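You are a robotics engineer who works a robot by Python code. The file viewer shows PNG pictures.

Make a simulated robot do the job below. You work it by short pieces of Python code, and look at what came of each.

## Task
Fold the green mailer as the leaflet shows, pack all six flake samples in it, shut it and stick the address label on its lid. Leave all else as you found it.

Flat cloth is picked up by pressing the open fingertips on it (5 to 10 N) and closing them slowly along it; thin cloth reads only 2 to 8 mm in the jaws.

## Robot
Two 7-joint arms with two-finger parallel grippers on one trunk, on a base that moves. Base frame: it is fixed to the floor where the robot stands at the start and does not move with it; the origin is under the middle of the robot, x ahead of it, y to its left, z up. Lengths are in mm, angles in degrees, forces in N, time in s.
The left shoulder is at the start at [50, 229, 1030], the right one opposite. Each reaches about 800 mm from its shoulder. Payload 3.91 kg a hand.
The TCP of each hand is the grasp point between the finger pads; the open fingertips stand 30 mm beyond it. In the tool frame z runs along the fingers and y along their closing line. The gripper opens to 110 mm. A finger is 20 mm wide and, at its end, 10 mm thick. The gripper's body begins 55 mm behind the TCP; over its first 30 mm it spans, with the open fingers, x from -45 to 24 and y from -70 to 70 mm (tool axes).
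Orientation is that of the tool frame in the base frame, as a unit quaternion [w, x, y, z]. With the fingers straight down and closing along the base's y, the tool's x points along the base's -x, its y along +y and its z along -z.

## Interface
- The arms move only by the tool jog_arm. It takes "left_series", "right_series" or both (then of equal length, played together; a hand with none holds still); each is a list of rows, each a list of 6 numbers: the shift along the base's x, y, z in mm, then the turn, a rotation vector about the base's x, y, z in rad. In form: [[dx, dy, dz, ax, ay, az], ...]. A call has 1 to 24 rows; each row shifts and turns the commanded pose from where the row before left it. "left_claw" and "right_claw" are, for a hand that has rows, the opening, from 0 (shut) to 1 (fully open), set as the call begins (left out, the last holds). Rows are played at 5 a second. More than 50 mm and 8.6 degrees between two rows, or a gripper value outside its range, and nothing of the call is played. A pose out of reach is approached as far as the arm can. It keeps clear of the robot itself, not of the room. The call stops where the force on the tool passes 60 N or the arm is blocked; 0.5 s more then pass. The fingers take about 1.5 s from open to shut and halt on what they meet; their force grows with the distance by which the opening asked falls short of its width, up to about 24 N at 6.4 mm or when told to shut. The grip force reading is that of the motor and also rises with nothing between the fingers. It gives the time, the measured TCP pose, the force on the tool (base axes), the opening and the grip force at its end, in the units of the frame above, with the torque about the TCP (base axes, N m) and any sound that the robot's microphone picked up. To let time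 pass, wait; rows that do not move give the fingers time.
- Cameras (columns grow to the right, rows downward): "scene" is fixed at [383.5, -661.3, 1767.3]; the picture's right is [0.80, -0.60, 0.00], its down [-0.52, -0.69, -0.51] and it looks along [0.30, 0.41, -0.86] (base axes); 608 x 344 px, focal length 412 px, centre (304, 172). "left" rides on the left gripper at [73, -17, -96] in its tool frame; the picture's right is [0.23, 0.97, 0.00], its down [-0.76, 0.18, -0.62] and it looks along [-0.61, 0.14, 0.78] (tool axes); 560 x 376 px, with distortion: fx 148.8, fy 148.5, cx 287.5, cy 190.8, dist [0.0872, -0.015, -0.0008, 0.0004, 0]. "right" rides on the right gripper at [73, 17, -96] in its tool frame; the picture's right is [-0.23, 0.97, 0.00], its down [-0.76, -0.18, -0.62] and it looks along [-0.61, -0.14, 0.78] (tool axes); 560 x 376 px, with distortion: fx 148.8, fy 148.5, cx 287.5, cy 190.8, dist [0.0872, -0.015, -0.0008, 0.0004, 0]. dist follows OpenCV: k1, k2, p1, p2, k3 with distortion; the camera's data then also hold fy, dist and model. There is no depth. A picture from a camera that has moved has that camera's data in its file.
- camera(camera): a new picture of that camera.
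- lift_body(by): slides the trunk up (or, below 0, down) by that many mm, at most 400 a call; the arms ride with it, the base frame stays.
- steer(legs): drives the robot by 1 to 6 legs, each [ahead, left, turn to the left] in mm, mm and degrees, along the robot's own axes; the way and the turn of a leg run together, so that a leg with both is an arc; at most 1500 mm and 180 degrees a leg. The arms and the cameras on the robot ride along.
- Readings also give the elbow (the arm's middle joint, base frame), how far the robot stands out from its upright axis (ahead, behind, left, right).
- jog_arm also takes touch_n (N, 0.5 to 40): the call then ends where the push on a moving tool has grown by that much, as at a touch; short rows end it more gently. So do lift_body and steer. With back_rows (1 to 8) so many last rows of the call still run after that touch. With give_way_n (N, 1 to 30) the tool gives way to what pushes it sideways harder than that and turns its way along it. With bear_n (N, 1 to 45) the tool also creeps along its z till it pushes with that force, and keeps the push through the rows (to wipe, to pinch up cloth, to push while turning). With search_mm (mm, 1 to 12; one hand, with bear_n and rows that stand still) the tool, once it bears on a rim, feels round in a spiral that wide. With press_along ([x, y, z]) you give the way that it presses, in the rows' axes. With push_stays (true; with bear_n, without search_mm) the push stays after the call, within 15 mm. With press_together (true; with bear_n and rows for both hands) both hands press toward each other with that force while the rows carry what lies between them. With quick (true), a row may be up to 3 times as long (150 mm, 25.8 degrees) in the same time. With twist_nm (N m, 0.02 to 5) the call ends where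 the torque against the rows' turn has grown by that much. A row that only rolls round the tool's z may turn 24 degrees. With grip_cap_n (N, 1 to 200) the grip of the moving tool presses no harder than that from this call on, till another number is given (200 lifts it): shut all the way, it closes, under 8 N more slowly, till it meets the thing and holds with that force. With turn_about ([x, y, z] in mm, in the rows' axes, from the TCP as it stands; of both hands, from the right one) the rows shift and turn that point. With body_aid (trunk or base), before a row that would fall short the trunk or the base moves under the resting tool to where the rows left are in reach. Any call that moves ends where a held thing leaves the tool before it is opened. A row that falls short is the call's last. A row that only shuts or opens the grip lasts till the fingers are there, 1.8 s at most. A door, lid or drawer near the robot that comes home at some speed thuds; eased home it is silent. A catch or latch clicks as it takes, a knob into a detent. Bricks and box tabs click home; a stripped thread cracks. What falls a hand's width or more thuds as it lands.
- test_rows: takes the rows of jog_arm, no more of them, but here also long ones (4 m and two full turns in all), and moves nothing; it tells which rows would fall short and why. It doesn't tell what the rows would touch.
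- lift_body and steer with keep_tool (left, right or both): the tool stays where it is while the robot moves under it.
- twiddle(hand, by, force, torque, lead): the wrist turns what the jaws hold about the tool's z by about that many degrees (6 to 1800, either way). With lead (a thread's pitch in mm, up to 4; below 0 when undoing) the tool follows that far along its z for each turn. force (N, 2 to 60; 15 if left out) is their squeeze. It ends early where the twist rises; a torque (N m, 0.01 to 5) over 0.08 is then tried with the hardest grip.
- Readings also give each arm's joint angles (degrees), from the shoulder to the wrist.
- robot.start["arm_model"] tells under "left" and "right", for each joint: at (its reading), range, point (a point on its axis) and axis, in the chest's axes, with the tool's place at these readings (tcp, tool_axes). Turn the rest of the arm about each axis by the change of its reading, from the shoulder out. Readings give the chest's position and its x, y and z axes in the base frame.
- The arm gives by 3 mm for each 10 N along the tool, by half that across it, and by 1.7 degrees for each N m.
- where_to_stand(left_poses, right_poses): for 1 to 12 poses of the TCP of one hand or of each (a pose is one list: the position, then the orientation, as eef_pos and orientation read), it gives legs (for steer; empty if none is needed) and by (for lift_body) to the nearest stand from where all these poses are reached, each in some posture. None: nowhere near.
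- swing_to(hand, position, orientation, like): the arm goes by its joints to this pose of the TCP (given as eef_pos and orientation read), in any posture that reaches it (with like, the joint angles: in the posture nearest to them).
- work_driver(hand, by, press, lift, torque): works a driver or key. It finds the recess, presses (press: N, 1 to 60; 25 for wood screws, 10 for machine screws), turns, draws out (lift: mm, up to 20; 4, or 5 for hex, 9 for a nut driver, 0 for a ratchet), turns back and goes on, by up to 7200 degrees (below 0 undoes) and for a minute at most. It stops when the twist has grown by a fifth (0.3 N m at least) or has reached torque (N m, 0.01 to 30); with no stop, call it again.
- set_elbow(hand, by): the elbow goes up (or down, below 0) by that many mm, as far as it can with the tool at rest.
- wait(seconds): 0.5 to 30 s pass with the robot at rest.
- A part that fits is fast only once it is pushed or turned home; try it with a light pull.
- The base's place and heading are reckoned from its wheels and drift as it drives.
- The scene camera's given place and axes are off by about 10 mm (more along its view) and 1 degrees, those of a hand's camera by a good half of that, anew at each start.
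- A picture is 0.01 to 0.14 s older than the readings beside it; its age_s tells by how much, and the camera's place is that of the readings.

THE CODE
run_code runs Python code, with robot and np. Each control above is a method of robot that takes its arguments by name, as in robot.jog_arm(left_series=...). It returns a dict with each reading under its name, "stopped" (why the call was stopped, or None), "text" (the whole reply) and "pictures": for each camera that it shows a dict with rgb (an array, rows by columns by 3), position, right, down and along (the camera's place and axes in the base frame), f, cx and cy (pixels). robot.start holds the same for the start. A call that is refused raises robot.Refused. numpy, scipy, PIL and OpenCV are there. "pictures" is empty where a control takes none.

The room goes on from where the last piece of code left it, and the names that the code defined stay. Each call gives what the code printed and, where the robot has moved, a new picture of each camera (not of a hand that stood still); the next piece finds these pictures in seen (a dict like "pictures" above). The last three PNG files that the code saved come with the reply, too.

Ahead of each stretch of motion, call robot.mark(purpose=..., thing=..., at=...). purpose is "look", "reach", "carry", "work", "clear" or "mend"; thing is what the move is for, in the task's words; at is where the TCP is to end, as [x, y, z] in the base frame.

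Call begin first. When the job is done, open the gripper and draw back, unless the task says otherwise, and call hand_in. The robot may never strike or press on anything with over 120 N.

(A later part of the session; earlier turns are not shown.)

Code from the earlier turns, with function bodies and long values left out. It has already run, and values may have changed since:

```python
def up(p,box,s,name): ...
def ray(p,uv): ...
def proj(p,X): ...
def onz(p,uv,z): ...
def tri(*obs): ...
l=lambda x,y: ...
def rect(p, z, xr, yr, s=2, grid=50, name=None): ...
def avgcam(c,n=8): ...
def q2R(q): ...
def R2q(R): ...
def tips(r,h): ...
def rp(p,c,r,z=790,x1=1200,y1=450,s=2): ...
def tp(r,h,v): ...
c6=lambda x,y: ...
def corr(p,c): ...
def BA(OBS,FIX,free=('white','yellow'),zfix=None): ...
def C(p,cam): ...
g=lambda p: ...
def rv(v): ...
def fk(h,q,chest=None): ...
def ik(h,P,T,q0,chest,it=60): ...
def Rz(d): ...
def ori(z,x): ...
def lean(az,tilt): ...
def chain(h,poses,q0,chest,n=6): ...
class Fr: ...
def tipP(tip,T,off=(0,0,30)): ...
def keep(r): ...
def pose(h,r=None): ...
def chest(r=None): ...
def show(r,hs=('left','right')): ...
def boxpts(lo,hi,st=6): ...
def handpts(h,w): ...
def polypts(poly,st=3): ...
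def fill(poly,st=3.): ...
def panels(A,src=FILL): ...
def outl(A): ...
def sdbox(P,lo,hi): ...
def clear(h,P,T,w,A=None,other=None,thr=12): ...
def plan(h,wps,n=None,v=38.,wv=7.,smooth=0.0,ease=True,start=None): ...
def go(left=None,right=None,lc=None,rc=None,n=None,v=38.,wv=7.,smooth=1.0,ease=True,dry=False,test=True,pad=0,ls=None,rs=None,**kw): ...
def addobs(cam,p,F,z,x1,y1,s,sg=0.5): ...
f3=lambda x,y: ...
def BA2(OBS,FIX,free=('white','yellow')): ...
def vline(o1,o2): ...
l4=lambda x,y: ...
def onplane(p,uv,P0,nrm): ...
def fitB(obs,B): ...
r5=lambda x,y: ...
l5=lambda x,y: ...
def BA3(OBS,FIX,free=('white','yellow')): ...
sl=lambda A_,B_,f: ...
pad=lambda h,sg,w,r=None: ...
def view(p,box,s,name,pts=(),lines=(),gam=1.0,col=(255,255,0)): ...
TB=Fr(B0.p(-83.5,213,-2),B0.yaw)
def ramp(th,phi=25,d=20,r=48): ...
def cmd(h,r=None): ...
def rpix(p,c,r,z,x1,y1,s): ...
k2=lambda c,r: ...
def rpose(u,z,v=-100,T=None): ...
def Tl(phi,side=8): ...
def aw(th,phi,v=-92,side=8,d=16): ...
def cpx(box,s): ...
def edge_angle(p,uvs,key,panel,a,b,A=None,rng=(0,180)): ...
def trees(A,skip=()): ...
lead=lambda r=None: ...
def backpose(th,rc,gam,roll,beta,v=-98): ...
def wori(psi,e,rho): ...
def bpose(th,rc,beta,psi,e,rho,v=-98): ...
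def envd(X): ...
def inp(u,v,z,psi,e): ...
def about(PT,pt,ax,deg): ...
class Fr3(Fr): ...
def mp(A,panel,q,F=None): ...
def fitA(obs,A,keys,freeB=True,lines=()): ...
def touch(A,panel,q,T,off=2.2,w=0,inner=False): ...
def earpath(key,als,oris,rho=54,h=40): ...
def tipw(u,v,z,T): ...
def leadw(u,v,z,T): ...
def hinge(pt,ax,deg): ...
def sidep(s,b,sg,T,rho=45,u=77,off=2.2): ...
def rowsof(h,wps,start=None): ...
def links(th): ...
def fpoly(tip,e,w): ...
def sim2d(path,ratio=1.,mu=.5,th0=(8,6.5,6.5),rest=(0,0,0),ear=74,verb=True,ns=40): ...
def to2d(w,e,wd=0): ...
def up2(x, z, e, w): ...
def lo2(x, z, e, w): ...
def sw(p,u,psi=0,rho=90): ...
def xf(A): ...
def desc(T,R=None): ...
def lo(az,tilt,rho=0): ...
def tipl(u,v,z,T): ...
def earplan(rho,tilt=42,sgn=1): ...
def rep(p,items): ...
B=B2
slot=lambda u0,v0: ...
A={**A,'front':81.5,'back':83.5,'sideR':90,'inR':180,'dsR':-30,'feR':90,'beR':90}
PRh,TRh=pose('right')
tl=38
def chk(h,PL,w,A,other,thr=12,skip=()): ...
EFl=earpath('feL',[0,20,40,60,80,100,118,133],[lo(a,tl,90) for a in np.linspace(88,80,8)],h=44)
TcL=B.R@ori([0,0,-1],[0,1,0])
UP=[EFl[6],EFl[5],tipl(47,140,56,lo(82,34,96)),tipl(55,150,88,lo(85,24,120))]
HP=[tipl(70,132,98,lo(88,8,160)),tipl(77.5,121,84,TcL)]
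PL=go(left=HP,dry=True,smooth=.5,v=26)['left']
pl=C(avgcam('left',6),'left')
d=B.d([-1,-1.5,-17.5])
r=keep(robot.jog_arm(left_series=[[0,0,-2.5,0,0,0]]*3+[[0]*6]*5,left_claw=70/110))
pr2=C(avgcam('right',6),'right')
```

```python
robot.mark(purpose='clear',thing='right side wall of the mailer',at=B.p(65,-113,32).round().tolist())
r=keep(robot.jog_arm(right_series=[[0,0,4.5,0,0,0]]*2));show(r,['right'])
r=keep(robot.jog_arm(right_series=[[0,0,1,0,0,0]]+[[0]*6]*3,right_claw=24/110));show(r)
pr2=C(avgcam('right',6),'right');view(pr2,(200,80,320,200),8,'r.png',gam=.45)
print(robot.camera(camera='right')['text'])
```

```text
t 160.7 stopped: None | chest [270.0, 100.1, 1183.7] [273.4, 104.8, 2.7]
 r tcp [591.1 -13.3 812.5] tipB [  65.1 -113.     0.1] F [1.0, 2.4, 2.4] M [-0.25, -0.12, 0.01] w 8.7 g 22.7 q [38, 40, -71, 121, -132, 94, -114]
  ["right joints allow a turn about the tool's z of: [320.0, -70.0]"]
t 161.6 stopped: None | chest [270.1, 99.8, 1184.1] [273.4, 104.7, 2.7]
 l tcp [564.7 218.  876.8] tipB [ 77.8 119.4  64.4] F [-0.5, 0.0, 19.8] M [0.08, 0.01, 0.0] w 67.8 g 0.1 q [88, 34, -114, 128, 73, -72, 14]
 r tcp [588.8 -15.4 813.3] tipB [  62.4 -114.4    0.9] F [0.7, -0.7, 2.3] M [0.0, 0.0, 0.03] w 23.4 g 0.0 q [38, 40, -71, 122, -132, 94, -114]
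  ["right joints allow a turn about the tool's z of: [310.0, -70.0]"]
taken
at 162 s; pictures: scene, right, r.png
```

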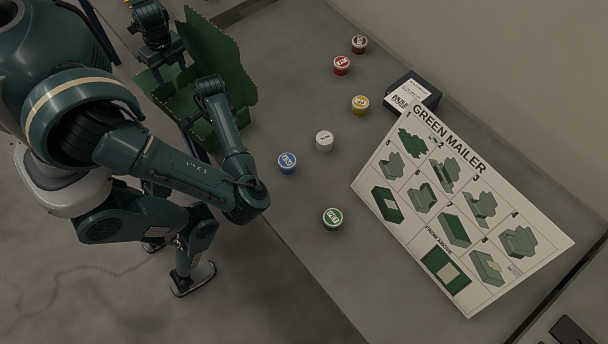

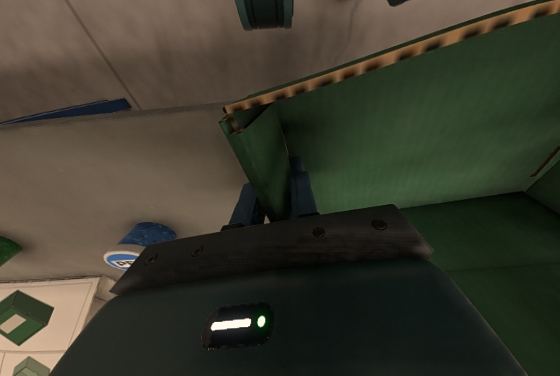

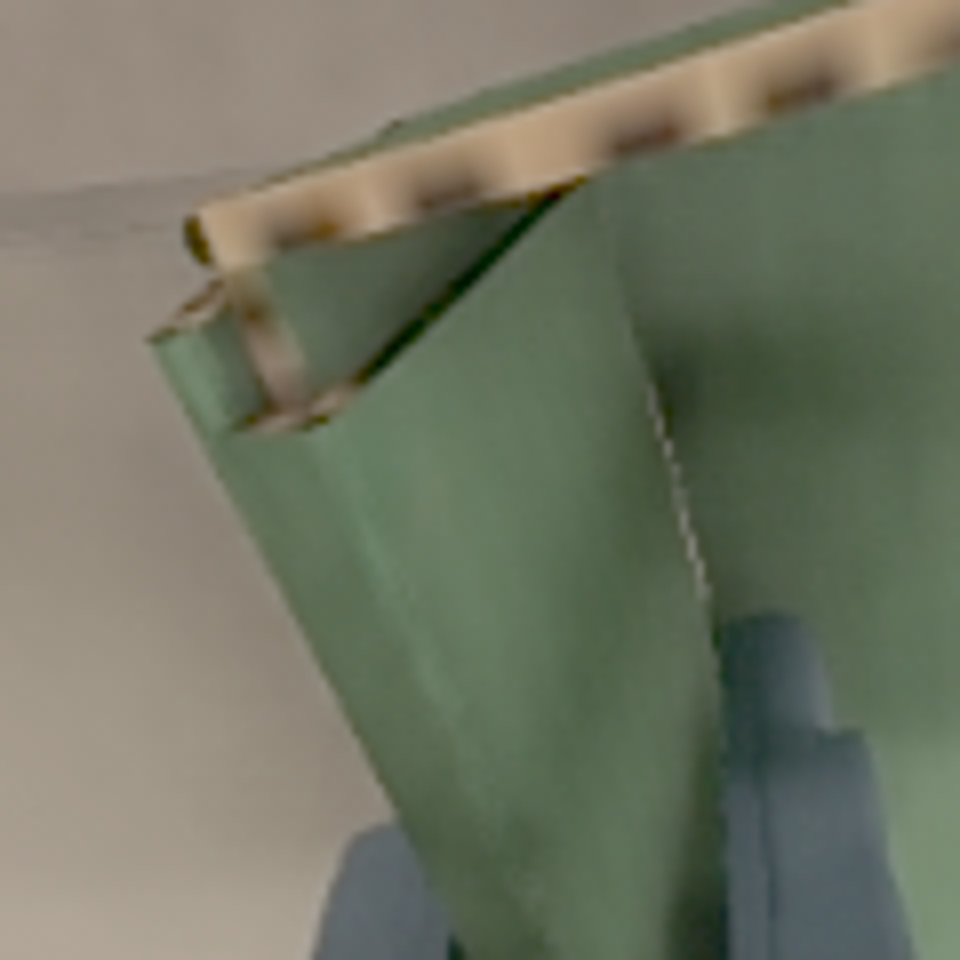

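```python
PRh,TRh=pose('right');PLh,TLh=pose('left');A.update(front=90,back=90)
Tv=wori(0,90,90)
def leanR(t,up=62,zp=62,sp=61,v=-114):
    T=B.R@rv(np.array([0,-np.radians(t),0]))@B.R.T@Tv
    return B.p(up,v,zp)-T@np.array([0,0,30-sp]),T
for t in(0,15,30,35,38,42):
    P,T=leanR(t,up=66);rail=B.inv(P+T@np.array([24,0,-55.]));tipc=B.inv(P+T@np.array([10,0,30.]))
    print(t,'rail',rail.round(),'tip corner',tipc.round(),clear('right',P,T,23,{k:v for k,v in A.items()},other=(PLh,TLh,68),thr=14))
w=[leanR(t,up=62+t/8) for t in(12,24,35)]
print(robot.test_rows(right_series=rowsof('right',w+[(w[-1][0]-[0,0,12],w[-1][1])]))['text'])
```

```text
0 rail [  42. -114.   86.] tip corner [  56. -114.    1.] {'fing:table': 3, 'fing:base': 1, 'fing:feR': 8, 'fing:beR': 11, 'fing:sideR': 8, 'fing:spR': 7, 'fing:inR': 11, 'body:inR': 14}
15 rail [  37. -114.   79.] tip corner [  72. -114.    0.] {'fing:table': 2, 'fing:base': 1, 'fing:feR': 8, 'fing:beR': 8, 'fing:sideR': 8, 'fing:spR': 7, 'fing:inR': 11, 'body:sideR': 10, 'body:spR': 8, 'body:inR': 7}
30 rail [  33. -114.   71.] tip corner [  88. -114.    4.] {'fing:table': 6, 'fing:base': 4, 'fing:feR': 8, 'fing:beR': 8, 'fing:sideR': 8, 'fing:spR': 7, 'fing:inR': 11, 'body:feR': 7, 'body:sideR': 2, 'body:spR': 1, 'body:inR': 3}
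35 rail [  33. -114.   68.] tip corner [  93. -114.    6.] {'fing:table': 8, 'fing:base': 6, 'fing:feR': 8, 'fing:beR': 8, 'fing:sideR': 8, 'fing:spR': 7, 'fing:inR': 11, 'body:feR': 4, 'body:sideR': 1, 'body:spR': 1, 'body:inR': 2}
38 rail [  32. -114.   66.] tip corner [  96. -114.    8.] {'fing:table': 10, 'fing:base': 8, 'fing:feR': 8, 'fing:beR': 8, 'fing:sideR': 8, 'fing:spR': 7, 'fing:inR': 11, 'body:feR': 2, 'body:sideR': 1, 'body:spR': 1, 'body:inR': 3}
42 rail [  32. -114.   64.] tip corner [  99. -114.   10.] {'fing:table': 12, 'fing:base': 10, 'fing:feR': 8, 'fing:beR': 8, 'fing:sideR': 8, 'fing:spR': 7, 'fing:inR': 11, 'body:feR': 1, 'body:sideR': 1, 'body:spR': 1, 'body:inR': 2}
right hand would fall short: row 4 (row 4: joint 3, 5 at its end (1 is at the shoulder); short by 8.0 mm and 0.0 degrees; another posture of the arm reaches the last pose; with body_aid the robot looks for a place from which the rows are in reach)
at 162 s; pictures: scene
```

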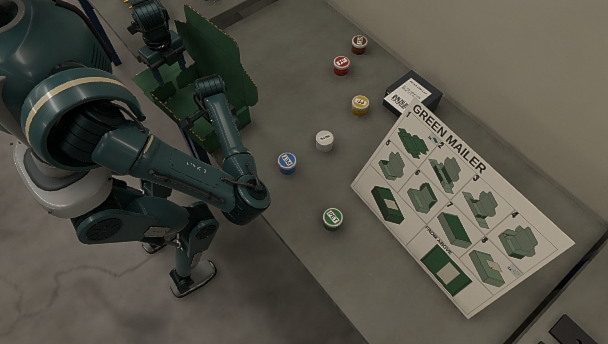

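```python
for tt in(28,30,32):
    w=[leanR(t,up=62+t/5,zp=62+t*.13) for t in np.linspace(0,tt,7)[1:]]
    P,T=w[-1];print(tt,'rail',B.inv(P+T@np.array([24,0,-55.])).round(1),'tipc',B.inv(P+T@np.array([10,0,30.])).round(1))
    print(robot.test_rows(right_series=rowsof('right',w+[(P-[0,0,z],T) for z in(6,12,18)]))['text'][:220])
chain('right',[(str(i),*x) for i,x in enumerate(w+[(P-[0,0,14],T)])],r['right_joint angles'],chest())
```

```text
28 rail [  35.1 -114.    75.6] tipc [  87.4 -114.     7.1]
every row is in reach
30 rail [  35.2 -114.    74.7] tipc [  89.8 -114.     8.1]
every row is in reach
32 rail [  35.3 -114.    73.8] tipc [  92.2 -114.     9.1]
every row is in reach
  0              [  62.   42.  -99.  124. -128.   79. -100.] err 0 0 worst 0 elbow [ 554. -310. 1068.] wrist [ 575.  -17. 1003.]
  1              [  64.   43. -103.  126. -135.   77.  -95.] err 0 0 worst 0 elbow [ 557. -311. 1076.] wrist [ 562.  -19. 1002.]
  2              [  64.   43. -104.  128. -142.   77.  -92.] err 0 0 worst 0 elbow [ 553. -313. 1073.] wrist [549. -22. 999.]
  3              [  62.   43. -105.  129. -150.   78.  -89.] err 0 0 worst 0 elbow [ 549. -315. 1069.] wrist [536. -24. 995.]
  4              [  61.   44. -107.  131. -158.   78.  -87.] err 0 0 worst 0 elbow [ 546. -317. 1064.] wrist [524. -26. 990.]
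  5              [  70.   41. -119.  131. -164.   77.  -76.] err 0 0 worst 0 elbow [ 569. -303. 1090.] wrist [512. -28. 983.]
  6              [  79.   34. -132.  129. -164.   73.  -64.] err 0 0 worst 0 elbow [ 598. -273. 1121.] wrist [512. -28. 969.]
at 162 s; pictures: scene
```

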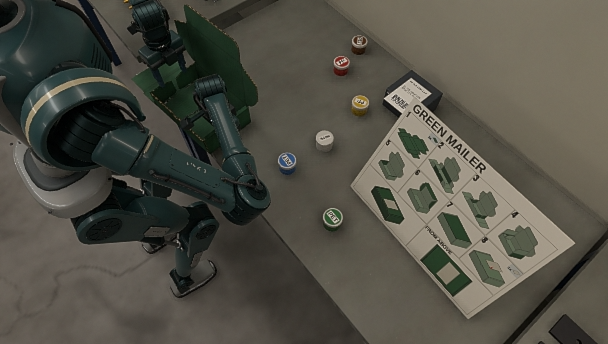

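```python
w=[leanR(t,up=62+t/5,zp=63+t*.13,v=-114) for t in (10,20,31)]
robot.mark(purpose='mend',thing='right inner panel: press its tabs home',at=w[-1][0].round().tolist())
r=go(right=w,smooth=.5,wv=6)
r=keep(robot.jog_arm(right_series=[[0]*6]*3+[[0,0,-2.5,0,0,0]]*6+[[0]*6]*5,right_claw=0,grip_cap_n=14));show(r)
P,T=pose('right');print('rail',B.inv(P+T@np.array([24,0,-55.])).round(1),'tipc',B.inv(P+T@np.array([10,0,30.])).round(1))
```

```text
t 163.5 stopped: None | chest [269.4, 99.5, 1183.2] [273.4, 104.7, 2.7]
 r tcp [611.7 -10.6 820.5] tipB [ 100.8 -114.1   12.3] F [-0.2, 1.6, 2.3] M [0.02, 0.08, -0.06] w 24.0 g 0.5 q [60, 44, -108, 131, -164, 79, -85]
  ["right joints allow a turn about the tool's z of: [260.0, -120.0]"]
t 167.0 stopped: None | chest [267.9, 99.8, 1184.5] [273.4, 104.7, 2.7]
 l tcp [564.8 218.  876.6] tipB [ 78.  119.3  64.2] F [1.4, 0.3, 20.0] M [0.05, 0.05, 0.0] w 67.7 g 0.1 q [88, 34, -114, 128, 73, -72, 14]
 r tcp [611.4  -9.9 815.4] tipB [ 100.2 -113.2    7. ] F [-2.6, -3.5, 28.0] M [-0.19, 0.77, 0.2] w 9.4 g 14.0 q [70, 40, -118, 130, -161, 76, -77]
  ["right joints allow a turn about the tool's z of: [250.0, -120.0]", 'heard: click, click']
rail [  37.1 -113.1   68.7] tipc [  91.6 -113.2    2. ]
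at 167 s; pictures: scene, right
```

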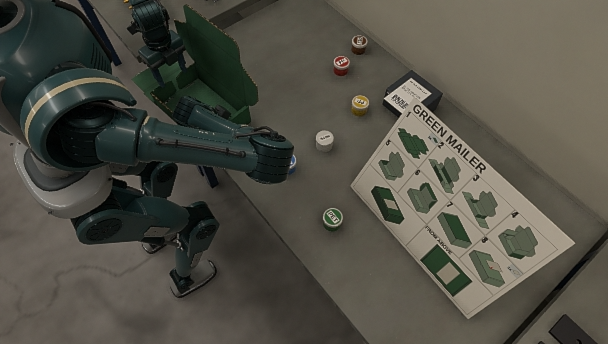

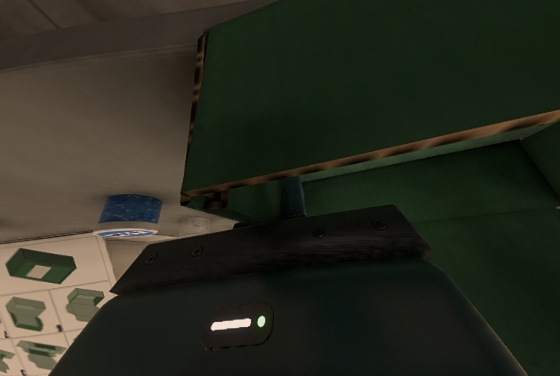

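```python
A.update(front=88,back=88,sideR=90,inR=180,dsR=0,feL=86,beL=86,sideL=0,inL=0)
Bprev=B;sh=TB.d([0,-70,0])
B=Fr(Bprev.o+sh,Bprev.yaw)
print('table edge',[B.inv(TB.p(0,y,0)).round() for y in(-50,-75,-100,-150)],'nb',B.inv(TB.p(0,10,58)).round())
def swl(p,u,psi=0,rho=90):
    return tipl(u,119-p[0],p[1],lo(90+psi,90-p[2],rho))
PRh,TRh=pose('right');PRs=PRh+sh
S0=[swl((-165,20,42),-5,22),swl((-152,-24,42),14,22),swl((-127,-31,42),27,22)]
S1=[swl((-127,5,42),28,22),swl(up2(-113,40,41,0),33,16),swl(up2(-92,54,40,0),42,8),swl(up2(-68,55,38,0),50,2),swl(up2(-53,63,38,0),54,0)]
P2=[(-57,55,38,46),up2(-12,96,39,46),up2(12,104,42,46),lo2(-3.5,62,53,46),lo2(-3,58,70,46),lo2(-3,50,90,46),lo2(-3,26,90,46)]
S2=[swl(p,u) for p,u in zip(P2,(54,57,60,62,64,65,65))]
ls=(pose('left')[0]-[0,0,8],pose('left')[1])
A_=[(Bprev.p(76,124,95)+[0,0,30],lo(90,4,172)),swl((-125,85,62),35,15,125)]
for w,wd in zip(A_+S0+S1+S2,[0]*10+[46]*7): print(B.inv(w[0]+30*w[1][:,2]).round(),clear('left',*w,wd,A,other=(PRs,TRh,10),thr=12))
print(robot.test_rows(left_series=rowsof('left',A_+S0+S1+S2,ls))['text'])
print(robot.test_rows(right_series=rowsof('right',[(PRh+sh*f,TRh) for f in(.3,.6,1)]))['text'])
```

```text
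table edge [array([ 56., 284.,  -2.]), array([ 53., 259.,  -2.]), array([ 50., 234.,  -2.]), array([ 43., 185.,  -2.])] nb [ 63. 343.  56.]
[ 85. 191.  95.] {}
[ 35. 244.  85.] {}
[ -5. 284.  20.] {}
[ 14. 271. -24.] {'fing:inL': 10}
[ 27. 246. -31.] {'fing:table': 12, 'fing:inL': 1}
[ 28. 246.   5.] {'fing:inL': 1}
[ 33. 239.  32.] {}
[ 42. 217.  46.] {}
[ 50. 193.  47.] {}
[ 54. 178.  55.] {}
[ 54. 176.  55.] {}
[ 57. 152.  70.] {}
[ 60. 129.  79.] {}
[ 62. 104.  76.] {'fing:feL': 1}
[ 64. 100.  66.] {'fing:feL': 0, 'fing:beL': 12}
[65. 99. 50.] {'fing:feL': 1, 'fing:beL': 10}
[65. 99. 26.] {'fing:feL': 0, 'fing:beL': 9}
left hand would fall short: row 2, 3 (row 2: joint 4 at its end (1 is at the shoulder); short by 34.0 mm and 24.0 degrees; another posture of the arm reaches the last pose; with body_aid the robot looks for a place from which the rows are in reach)
right hand would fall short: row 2, 3 (row 2: joint 3, 5 at its end (1 is at the shoulder); short by 12.0 mm and 1.0 degrees; another posture of the arm reaches the last pose; with body_aid the robot looks for a place from which the rows are in reach)
at 167 s; pictures: scene
```

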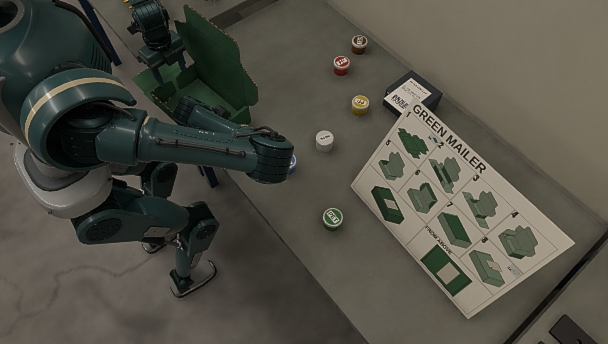

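```python
PRv,Tv=Bprev.p(72,-114,34),Bprev.R@ori([0,0,-1],[-1,0,0])
print(robot.test_rows(right_series=rowsof('right',[(PRh+[0,0,6],TRh),(PRv,Tv)]+[(PRv+sh*f,Tv) for f in(.3,.6,1)]))['text'])
for psi in(22,15,8):
    S0=[swl((-170,18,42),10,psi),swl((-152,-24,42),18,psi),swl((-127,-31,42),28,psi)]
    S1[0]=swl((-127,5,42),29,psi);S1[1]=swl(up2(-113,40,41,0),34,psi*.7)
    A_=[(Bprev.p(78,126,92)+[0,0,30],lo(90,6,170)),swl((-125,62,54),70,3,125)]
    rows,PL=plan('left',A_+S0,None,30,7,.4,True,ls);print(psi,len(rows),robot.test_rows(left_series=rows.round(4).tolist())['text'][:200])
    chk('left',PL[4:],0,A,(PRv+sh,Tv,10))
    print(robot.test_rows(left_series=rowsof('left',A_+S0+S1+S2,ls))['text'][:200])
```

```text
every row is in reach
22 21 every row is in reach
    {'fing:inL': (0, 17), 'fing:table': (11, 17)}
every row is in reach
15 20 every row is in reach
    {'fing:inL': (0, 16), 'fing:table': (11, 16), 'body:nb': (11, 16)}
every row is in reach
8 19 every row is in reach
    {'body:nb': (1, 15), 'fing:inL': (1, 15), 'fing:table': (12, 15), 'body:table': (10, 15)}
every row is in reach
at 167 s; pictures: scene
```

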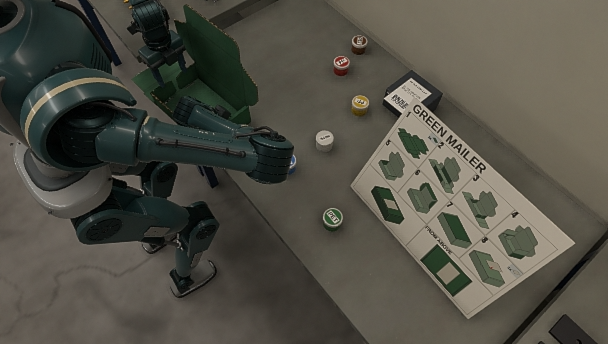

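```python
psi=20
S0=[swl((-170,18,42),10,psi),swl((-152,-24,42),18,psi),swl((-127,-31,42),28,psi)]
Bs=B;B=Bprev
w=[leanR(20,up=72,zp=68,v=-113.5),(Bprev.p(72,-113.5,36),Tv)]
robot.mark(purpose='reach',thing='right side wall of the mailer',at=w[-1][0].round().tolist())
r=go(right=w,rs=(PRh-[0,0,9],TRh),rc=25,smooth=.4,wv=6.5,v=14,grip_cap_n=200)
B=Bs
rows,PL=plan('left',A_+S0[:1],16,30,7,.4,True,ls)
rr=np.zeros((16,6));rr[4:12,:3]=sh*(np.array([.5,1,1,1,1,1,1,.5])/7)[:,None];rr[12:15,2]=-3
print(robot.test_rows(left_series=rows.round(4).tolist(),right_series=rr.round(4).tolist())['text'],np.linalg.norm(rows[:,:3],axis=1).max(),np.degrees(np.linalg.norm(rows[:,3:],axis=1).max()))
```

```text
t 169.1 stopped: None | chest [268.7, 100.6, 1182.4] [273.4, 104.7, 2.7]
 r tcp [599.2 -13.  813.7] tipB [  73.2 -114.2    1.3] F [-0.5, -0.1, -0.2] M [-0.02, 0.01, -0.01] w 25.2 g 0.1 q [78, 38, -114, 120, -116, 69, -97]
  ["right joints allow a turn about the tool's z of: [310.0, -90.0]"]
every row is in reach 20.42088380514853 7.865018593216453
at 169 s; pictures: scene, right
```

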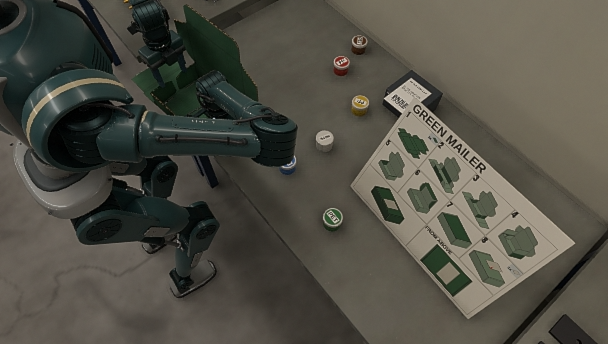

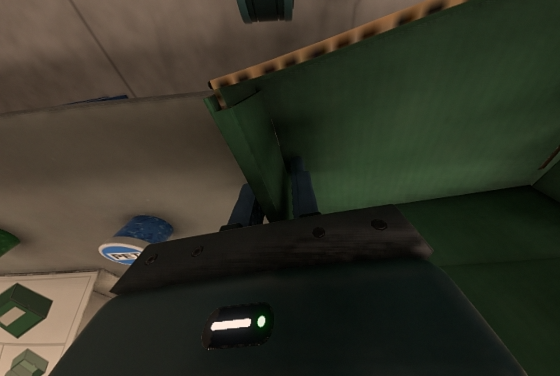

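```python
rr[0,2]=2;rr[12:15,2]=-3.8
robot.mark(purpose='carry',thing='mailer, clear of the neighbouring table',at=(pose('right')[0]+sh).round().tolist())
r=keep(robot.jog_arm(left_series=rows.round(5).tolist(),right_series=rr.round(4).tolist(),left_claw=0,right_claw=0));show(r)
pl=C(avgcam('left',4),'left');ps=C(avgcam('scene',6),'scene');pr=C(avgcam('right',4),'right')
view(pl,(0,0,560,376),2,'l.png',lines=outl(A),gam=.7)
view(ps,(130,20,320,200),5,'s.png',lines=outl(A),gam=.7)
```

```text
t 174.6 stopped: None | chest [269.4, 101.7, 1184.1] [273.4, 104.7, 2.7]
 l tcp [459.9 323.4 821.4] tipB [  8.9 289.5  19. ] F [0.0, -0.4, 0.2] M [0.03, 0.01, 0.0] w 0.0 g 13.9 q [-59, 49, 8, 134, 77, -37, 28]
 r tcp [601.1 -85.  816. ] tipB [  71.6 -116.2    3.6] F [-5.1, -4.0, 27.2] M [-0.07, 0.06, 0.04] w 9.0 g 24.0 q [79, 52, -117, 123, -118, 66, -107]
  ["left joints allow a turn about the tool's z of: [340.0, -160.0]", "right joints allow a turn about the tool's z of: [330.0, -70.0]"]
at 175 s; pictures: scene, right, left, l.png, s.png
```

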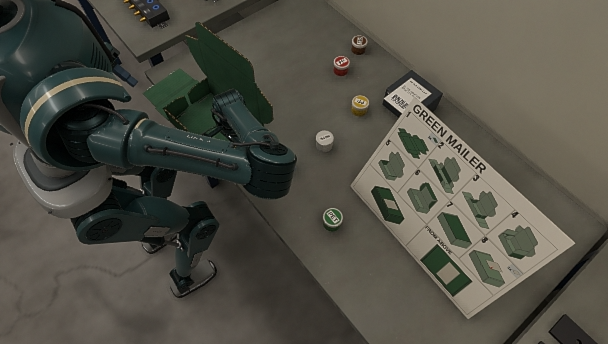

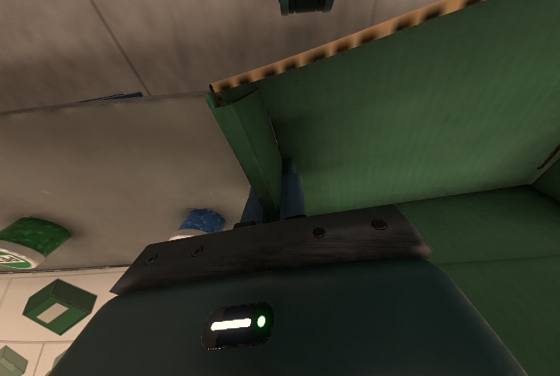

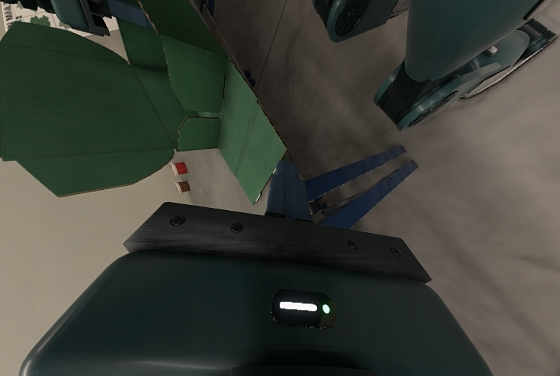

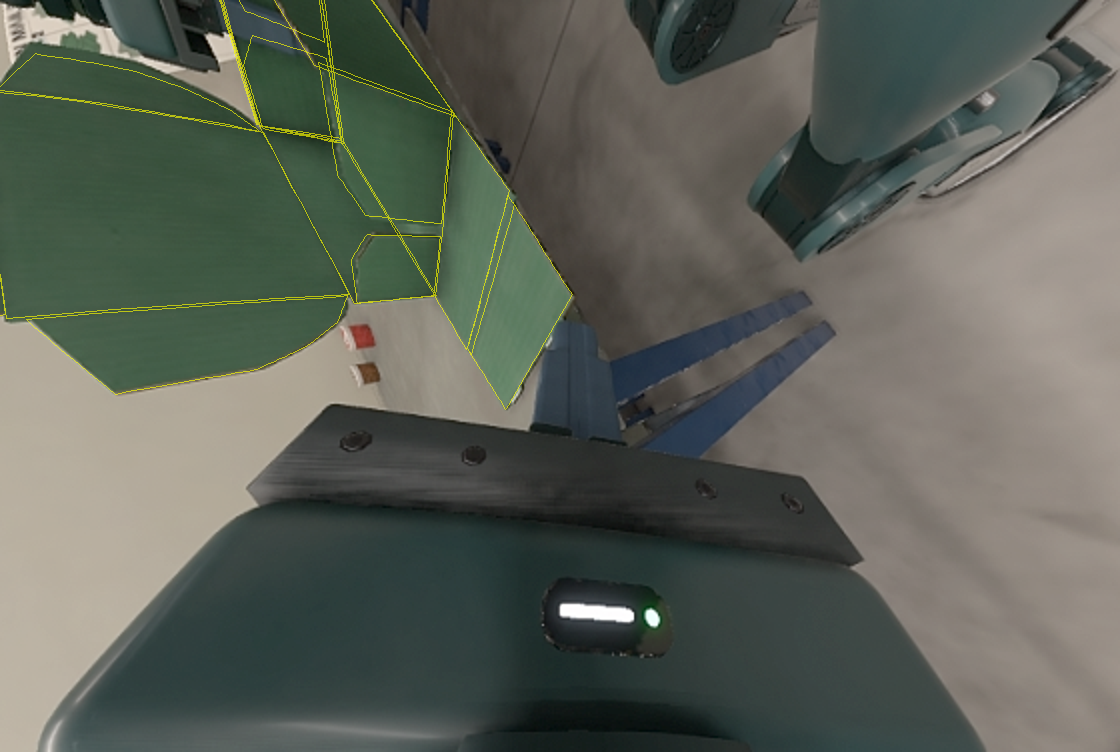

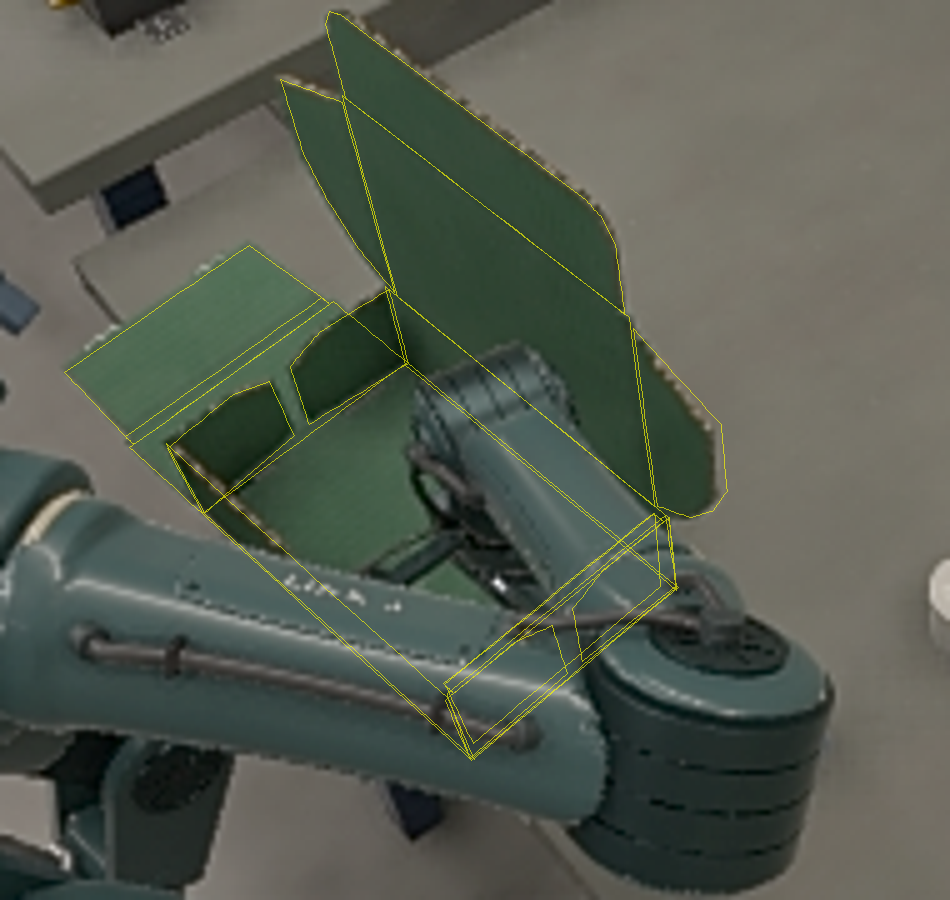

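```python
S1=[swl((-127,5,42),29,20),swl(up2(-113,40,41,0),33,15),swl(up2(-92,54,40,0),41,8),swl(up2(-68,55,38,0),49,2),swl(up2(-53,63,38,0),53,0)]
print(robot.test_rows(left_series=rowsof('left',S0[1:]+S1+S2))['text'])
_=go(left=S0[1:]+S1,dry=True,smooth=.3,v=17)
robot.mark(purpose='work',thing='left side wall of the mailer',at=S1[-1][0].round().tolist())
r=go(left=S0[1:]+S1,smooth=.3,v=17);show(r,['right'])
```

```text
every row is in reach
14 rows; every row is in reach {'left': (np.float64(16.0), np.float64(4.2))}
t 177.8 stopped: None | chest [269.0, 100.3, 1182.5] [273.4, 104.7, 2.7]
 l tcp [529.1 225.  857.8] tipB [ 52.7 178.1  56.9] F [-1.2, 2.7, 0.5] M [0.01, 0.03, -0.01] w 0.0 g 15.0 q [-16, 44, -18, 131, 73, -60, 37]
  ["left joints allow a turn about the tool's z of: [220.0, -150.0]"]
t 177.8 stopped: None | chest [269.0, 100.3, 1182.5] [273.4, 104.7, 2.7]
 r tcp [603.7 -87.5 814.7] tipB [  73.9 -119.1    2.3] F [-1.4, -4.9, 25.1] M [-0.07, 0.0, -0.28] w 9.1 g 23.7 q [79, 52, -116, 123, -118, 66, -107]
  ["left joints allow a turn about the tool's z of: [220.0, -150.0]"]
at 178 s; pictures: scene, left
```

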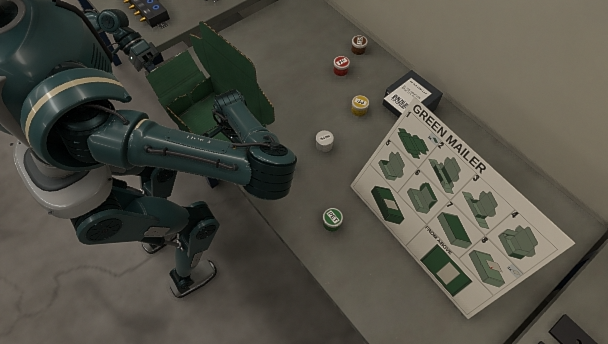

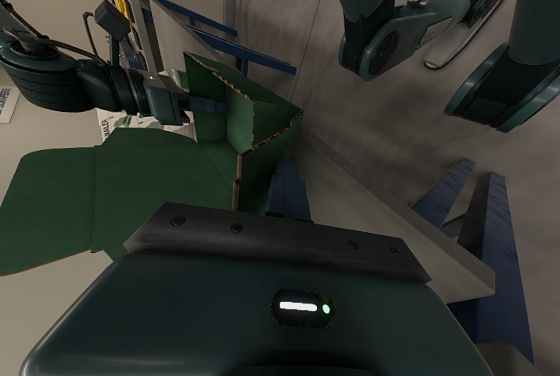

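```python
pl=C(avgcam('left',6),'left');ps=C(avgcam('scene',6),'scene');pr=C(avgcam('right',4),'right')
A1={**A,'sideL':49,'inL':11}
view(pl,(170,35,330,215),5,'l.png',lines=outl(A1),gam=.6)
view(ps,(130,20,290,160),6,'s.png',lines=outl(A1),gam=.7)
view(pr,(180,0,560,240),3,'r.png',lines=outl(A1),gam=.6)
```

```text
at 178 s; pictures: l.png, s.png, r.png
```

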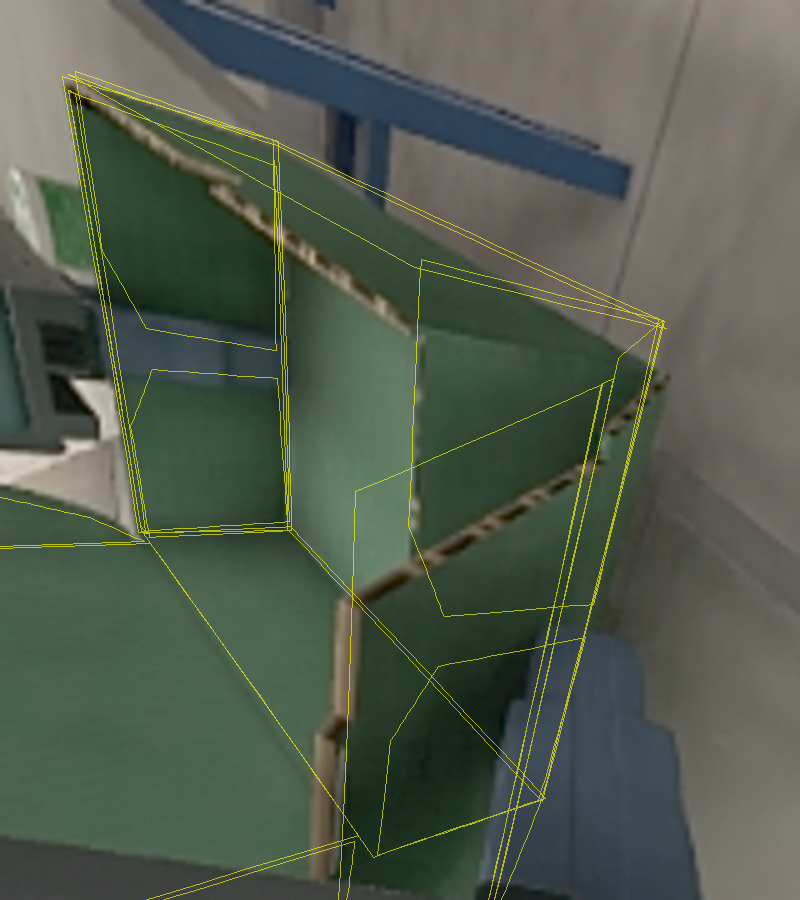

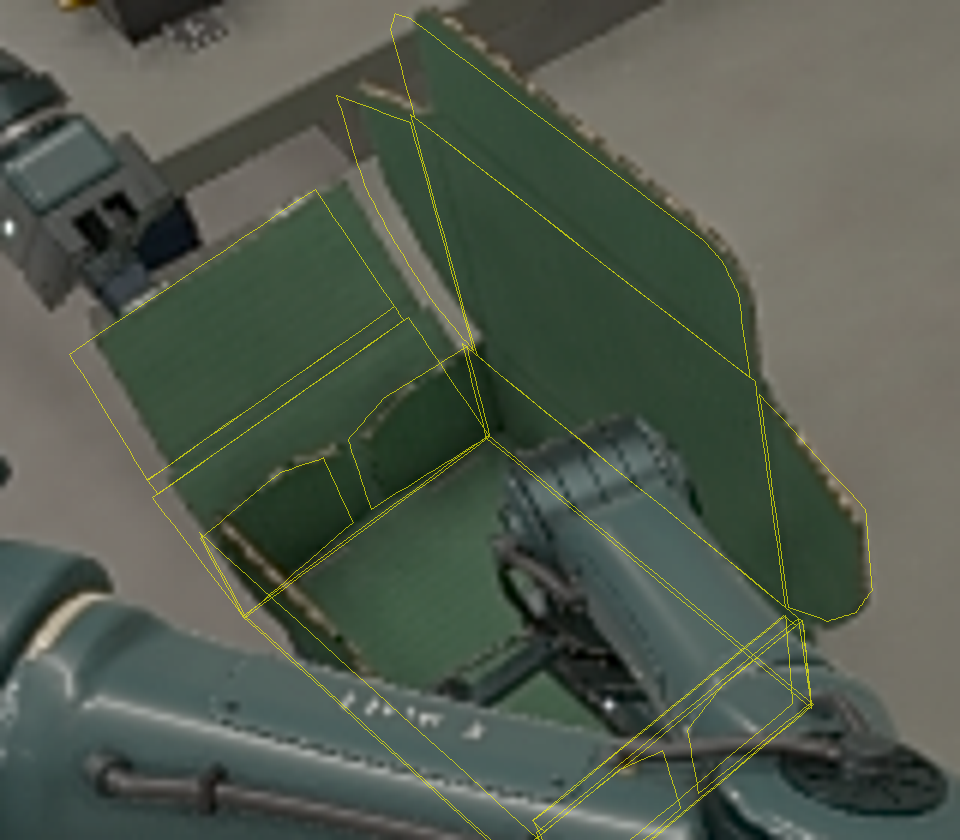

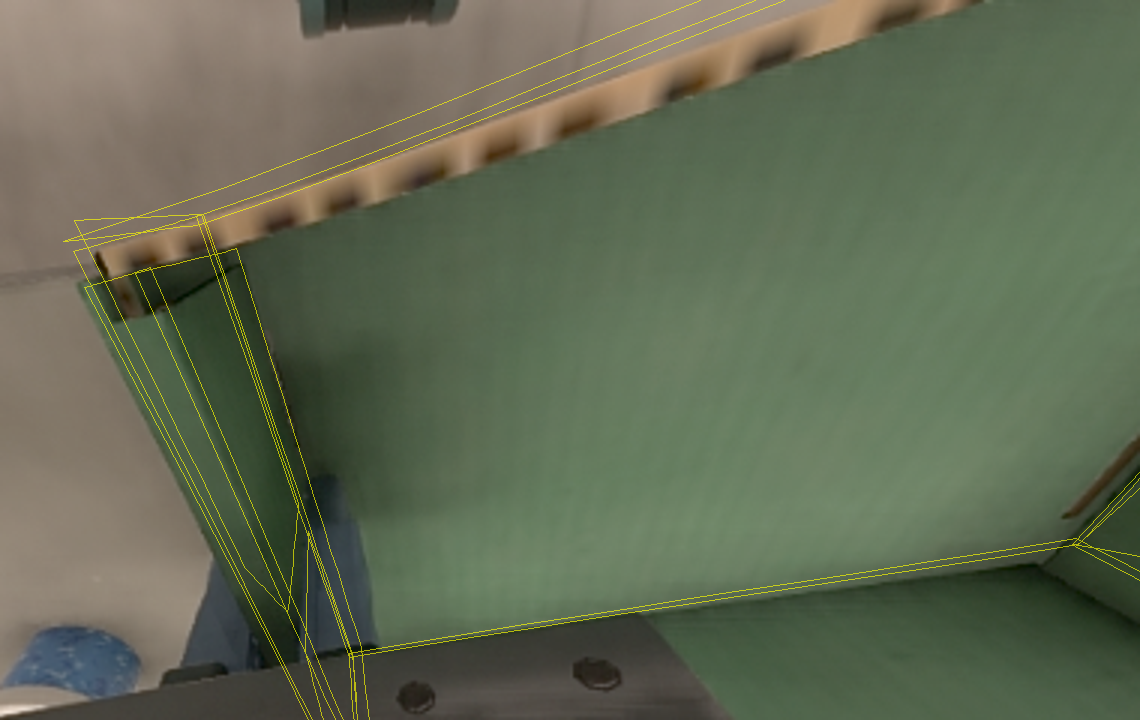

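```python
cl=cpx((170,35,330,215),5);cs=cpx((130,20,290,160),6);cr=cpx((180,0,560,240),3)
obs=[(pl,'base',(0,119),cl(664,378)),(pl,'inL',(7,264),cl(347,602)),(pl,'inL',(3,197),cl(598,462)),(pl,'front',(-68,116),cl(415,332)),(pl,'base',(155,-110),cl(290,528)),
(ps,'inL',(148,264),cs(345,180)),(ps,'inL',(7,264),cs(92,338)),(ps,'front',(-68,116),cs(222,520)),(ps,'back',(223,116),cs(482,345)),
(pr,'base',(155,116),cr(1042,564)),(pr,'front',(-68,-116),cr(103,262))]
B2,A2=fitA(obs,A1,['sideL','inL','front','back'])
B=B2;A={**A2}
view(pl,(170,35,330,215),5,'l.png',lines=outl(A),gam=.6)
show(r)
```

```text
B [516.2  18.7 782.4] 7.72 {'sideL': 47.4, 'inL': 15.1, 'front': 89.3, 'back': 90.6} res [-1.9 -2.4  0.1 -0.2  0.1 -0.5 -2.2 -0.2  0.1  1.2 -0.4  0.2  0.1  0.2 -0.1  0.2  0.   0.  -5.3  2.1  2.  -0.4]
t 177.8 stopped: None | chest [269.0, 100.3, 1182.5] [273.4, 104.7, 2.7]
 l tcp [529.1 225.  857.8] tipB [ 41.3 179.   56.9] F [-1.2, 2.7, 0.5] M [0.01, 0.03, -0.01] w 0.0 g 15.0 q [-16, 44, -18, 131, 73, -60, 37]
 r tcp [603.7 -87.5 814.7] tipB [  73.1 -117.2    2.3] F [-1.4, -4.9, 25.1] M [-0.07, 0.0, -0.28] w 9.1 g 23.7 q [79, 52, -116, 123, -118, 66, -107]
  ["left joints allow a turn about the tool's z of: [220.0, -150.0]"]
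at 178 s; pictures: l.png
```

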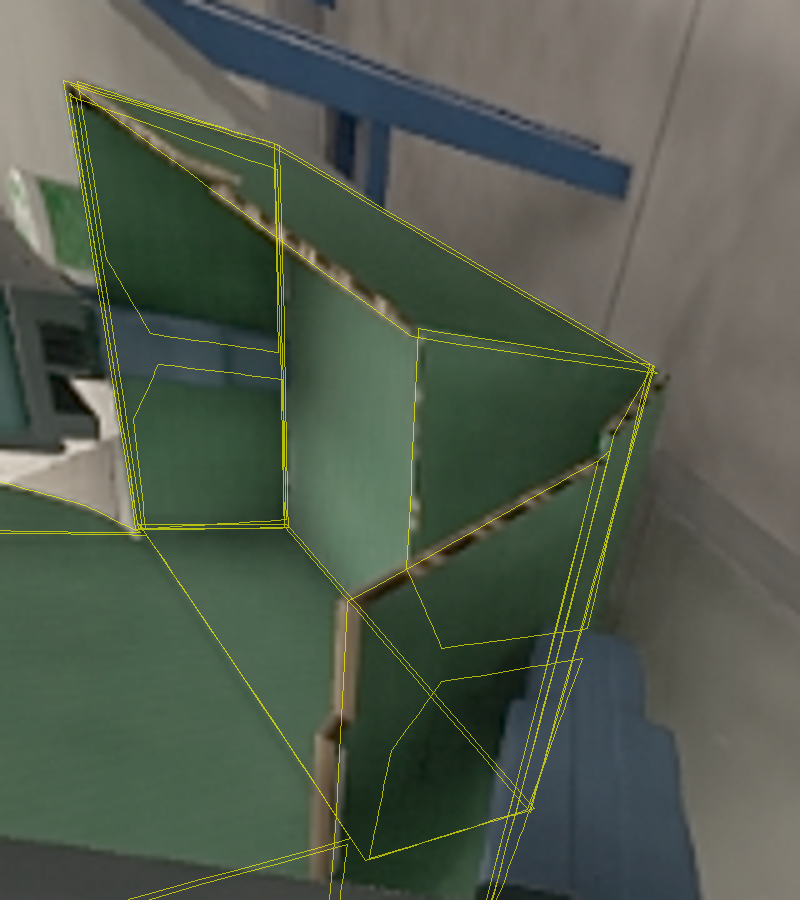

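```python
B=Fr(B.o+B.d([0,-1,0]),B.yaw)
t0=B.inv(tp(r,'left',(0,0,30)));print(t0)
P2=[(119-t0[1]+3,t0[2]-1,38,46),up2(-12,96,39,46),up2(12,104,42,46),lo2(-4,62,53,46),lo2(-3.5,58,70,46),lo2(-3.5,50,90,46)]
S2=[swl(p,u,ps_) for p,u,ps_ in zip(P2,(43,47,51,54,56,57),(1.5,0,0,0,0,0))]
rows,_=plan('left',S2[1:],16,v=14,wv=6,smooth=.5,start=S2[0])
first=np.array(rowsof('left',[S2[0]]))[0]
rows=np.vstack([np.tile(first/3,(3,1)),rows]).round(5).tolist()
t=robot.test_rows(left_series=rows)['text'];print(t)
if 'fall short:' not in t:
    robot.mark(purpose='work',thing='left side wall and its inner panel',at=(S2[-1][0]-[0,0,24]).round().tolist())
    r=keep(robot.jog_arm(left_series=rows,left_claw=46/110));show(r)
    if np.linalg.norm(r['left_force'])<14:
        d=B.d([0,4,-25]);r=keep(robot.jog_arm(left_series=[list(d/4)+[0,0,0]]*4));show(r)
```

```text
[ 41.3 180.   56.9]
every row is in reach
t 182.1 stopped: None | chest [269.7, 101.5, 1182.3] [273.4, 104.7, 2.7]
 l tcp [558.8 124.6 863.1] tipB [ 56.6 100.4  50.7] F [-0.3, 3.3, 3.3] M [0.1, 0.05, -0.01] w 46.9 g 1.3 q [39, 14, -69, 118, 45, -113, 89]
 r tcp [603.8 -87.4 814.6] tipB [  73.2 -116.1    2.2] F [0.7, -5.3, 25.9] M [-0.06, -0.02, -0.32] w 9.1 g 23.9 q [79, 52, -116, 123, -118, 66, -107]
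  ["left joints allow a turn about the tool's z of: [280.0, -80.0]"]
t 183.4 stopped: None | chest [269.7, 101.2, 1181.9] [273.4, 104.7, 2.7]
 l tcp [559.4 128.2 838. ] tipB [ 57.6 103.6  25.6] F [-0.3, -2.5, 0.1] M [-0.11, 0.02, 0.03] w 46.4 g 1.8 q [43, 18, -76, 116, 47, -104, 92]
 r tcp [603.8 -87.4 814.6] tipB [  73.2 -116.1    2.2] F [0.0, -4.6, 25.9] M [-0.1, 0.01, -0.3] w 9.1 g 23.8 q [79, 52, -116, 123, -118, 66, -107]
  ["left joints allow a turn about the tool's z of: [290.0, -90.0]"]
at 183 s; pictures: scene, left
```

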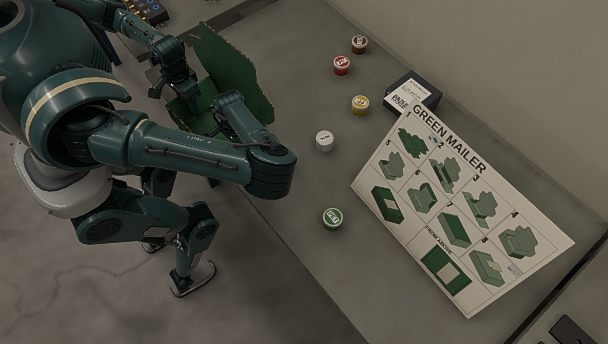

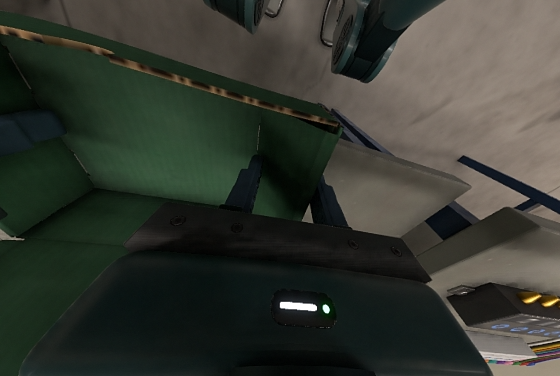

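```python
d=B.d([0,9.5,0])
robot.mark(purpose='work',thing='left inner panel of the mailer',at=B.p(57,113,52).round().tolist())
r=keep(robot.jog_arm(left_series=[list(d*.7)+[0,0,0],list(d*.3)+[0,0,0]]+[[0]*6]*5,left_claw=0));show(r)
if 'click' not in r['text']:
    r=keep(robot.jog_arm(left_series=[[0,0,-3,0,0,0]]*6+[[0]*6]*3));show(r)
```

```text
t 184.9 stopped: None | chest [269.5, 101.4, 1182.1] [273.4, 104.7, 2.7]
 l tcp [557.6 139.5 837.4] tipB [ 57.3 114.6  25. ] F [-2.4, 0.0, 2.4] M [-0.45, -0.08, 0.06] w 21.5 g 24.2 q [45, 21, -79, 118, 50, -101, 93]
 r tcp [603.8 -87.3 814.5] tipB [  73.3 -116.     2.1] F [0.1, -4.6, 25.6] M [-0.06, 0.01, -0.33] w 9.1 g 24.3 q [79, 52, -116, 123, -118, 66, -107]
  ["left joints allow a turn about the tool's z of: [290.0, -90.0]"]
t 186.8 stopped: None | chest [267.8, 102.6, 1184.2] [273.4, 104.7, 2.7]
 l tcp [556.7 138.3 834.5] tipB [ 56.4 113.7  22.1] F [-2.7, 4.8, 38.5] M [-0.06, 0.05, 0.07] w 21.8 g 24.1 q [45, 21, -79, 117, 48, -101, 93]
 r tcp [603.8 -87.3 814.5] tipB [  73.3 -116.     2.1] F [1.8, -4.3, 24.2] M [-0.05, 0.08, -0.31] w 9.1 g 24.2 q [79, 52, -116, 123, -118, 65, -107]
  ["left joints allow a turn about the tool's z of: [290.0, -100.0]"]
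at 187 s; pictures: scene, left
```

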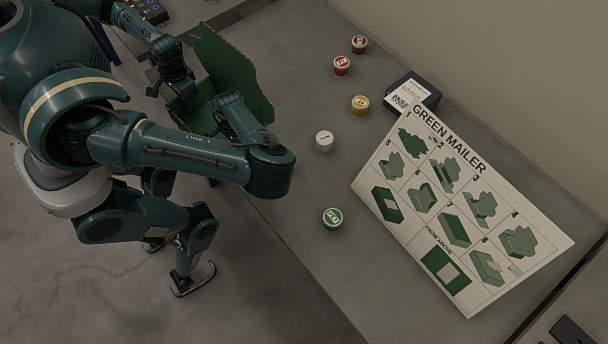

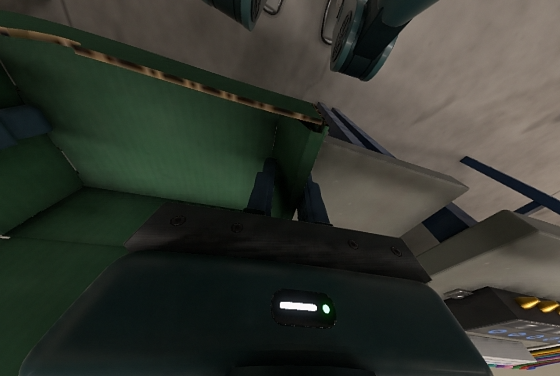

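```python
r=keep(robot.jog_arm(left_series=[[0,0,-0+z,0,0,0] for z in(8,7,3,2,2,1.5)]+[[0]*6]*5));show(r)
```

```text
t 189.1 stopped: None | chest [269.1, 101.5, 1184.5] [273.4, 104.7, 2.7]
 l tcp [557.3 140.4 840.9] tipB [ 57.2 115.9  28.5] F [-0.2, 4.1, -2.0] M [-0.2, -0.04, 0.12] w 16.7 g 24.2 q [45, 21, -78, 118, 50, -102, 93]
 r tcp [603.9 -87.9 814.5] tipB [  73.2 -116.2    2.1] F [0.6, -8.7, 24.4] M [0.48, 0.04, -0.2] w 9.1 g 24.0 q [79, 53, -116, 123, -118, 64, -108]
  ["left joints allow a turn about the tool's z of: [290.0, -90.0]"]
at 189 s; pictures: scene, left
```

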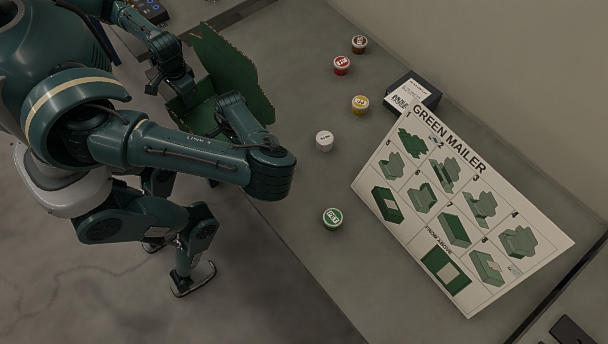

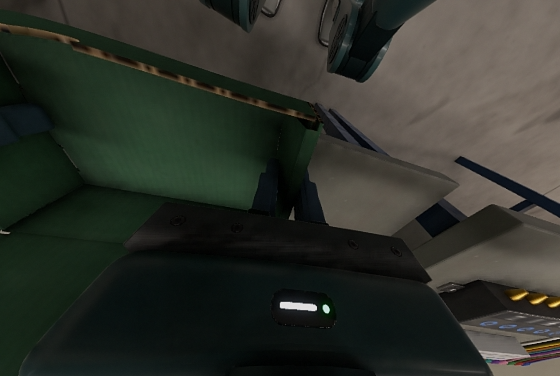

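```python
d=B.d([0,2,0.5])
r=keep(robot.jog_arm(left_series=[list(d)+[0,0,0]]+[[0]*6]*12));show(r)
pl=C(avgcam('left',6),'left');view(pl,(240,90,350,230),7,'l.png',gam=.45)
```

```text
t 191.9 stopped: None | chest [269.0, 101.8, 1184.5] [273.4, 104.8, 2.7]
 l tcp [556.  143.6 840.9] tipB [ 56.2 119.4  28.5] F [-1.4, 5.4, -1.6] M [0.08, 0.03, 0.12] w 9.7 g 23.8 q [45, 21, -78, 118, 50, -103, 93]
 r tcp [604.  -87.6 814.5] tipB [  73.4 -115.9    2.1] F [-0.8, -9.3, 25.5] M [0.34, 0.03, -0.25] w 9.1 g 24.0 q [79, 53, -116, 123, -118, 65, -108]
  ["left joints allow a turn about the tool's z of: [290.0, -90.0]"]
at 192 s; pictures: scene, left, l.png
```

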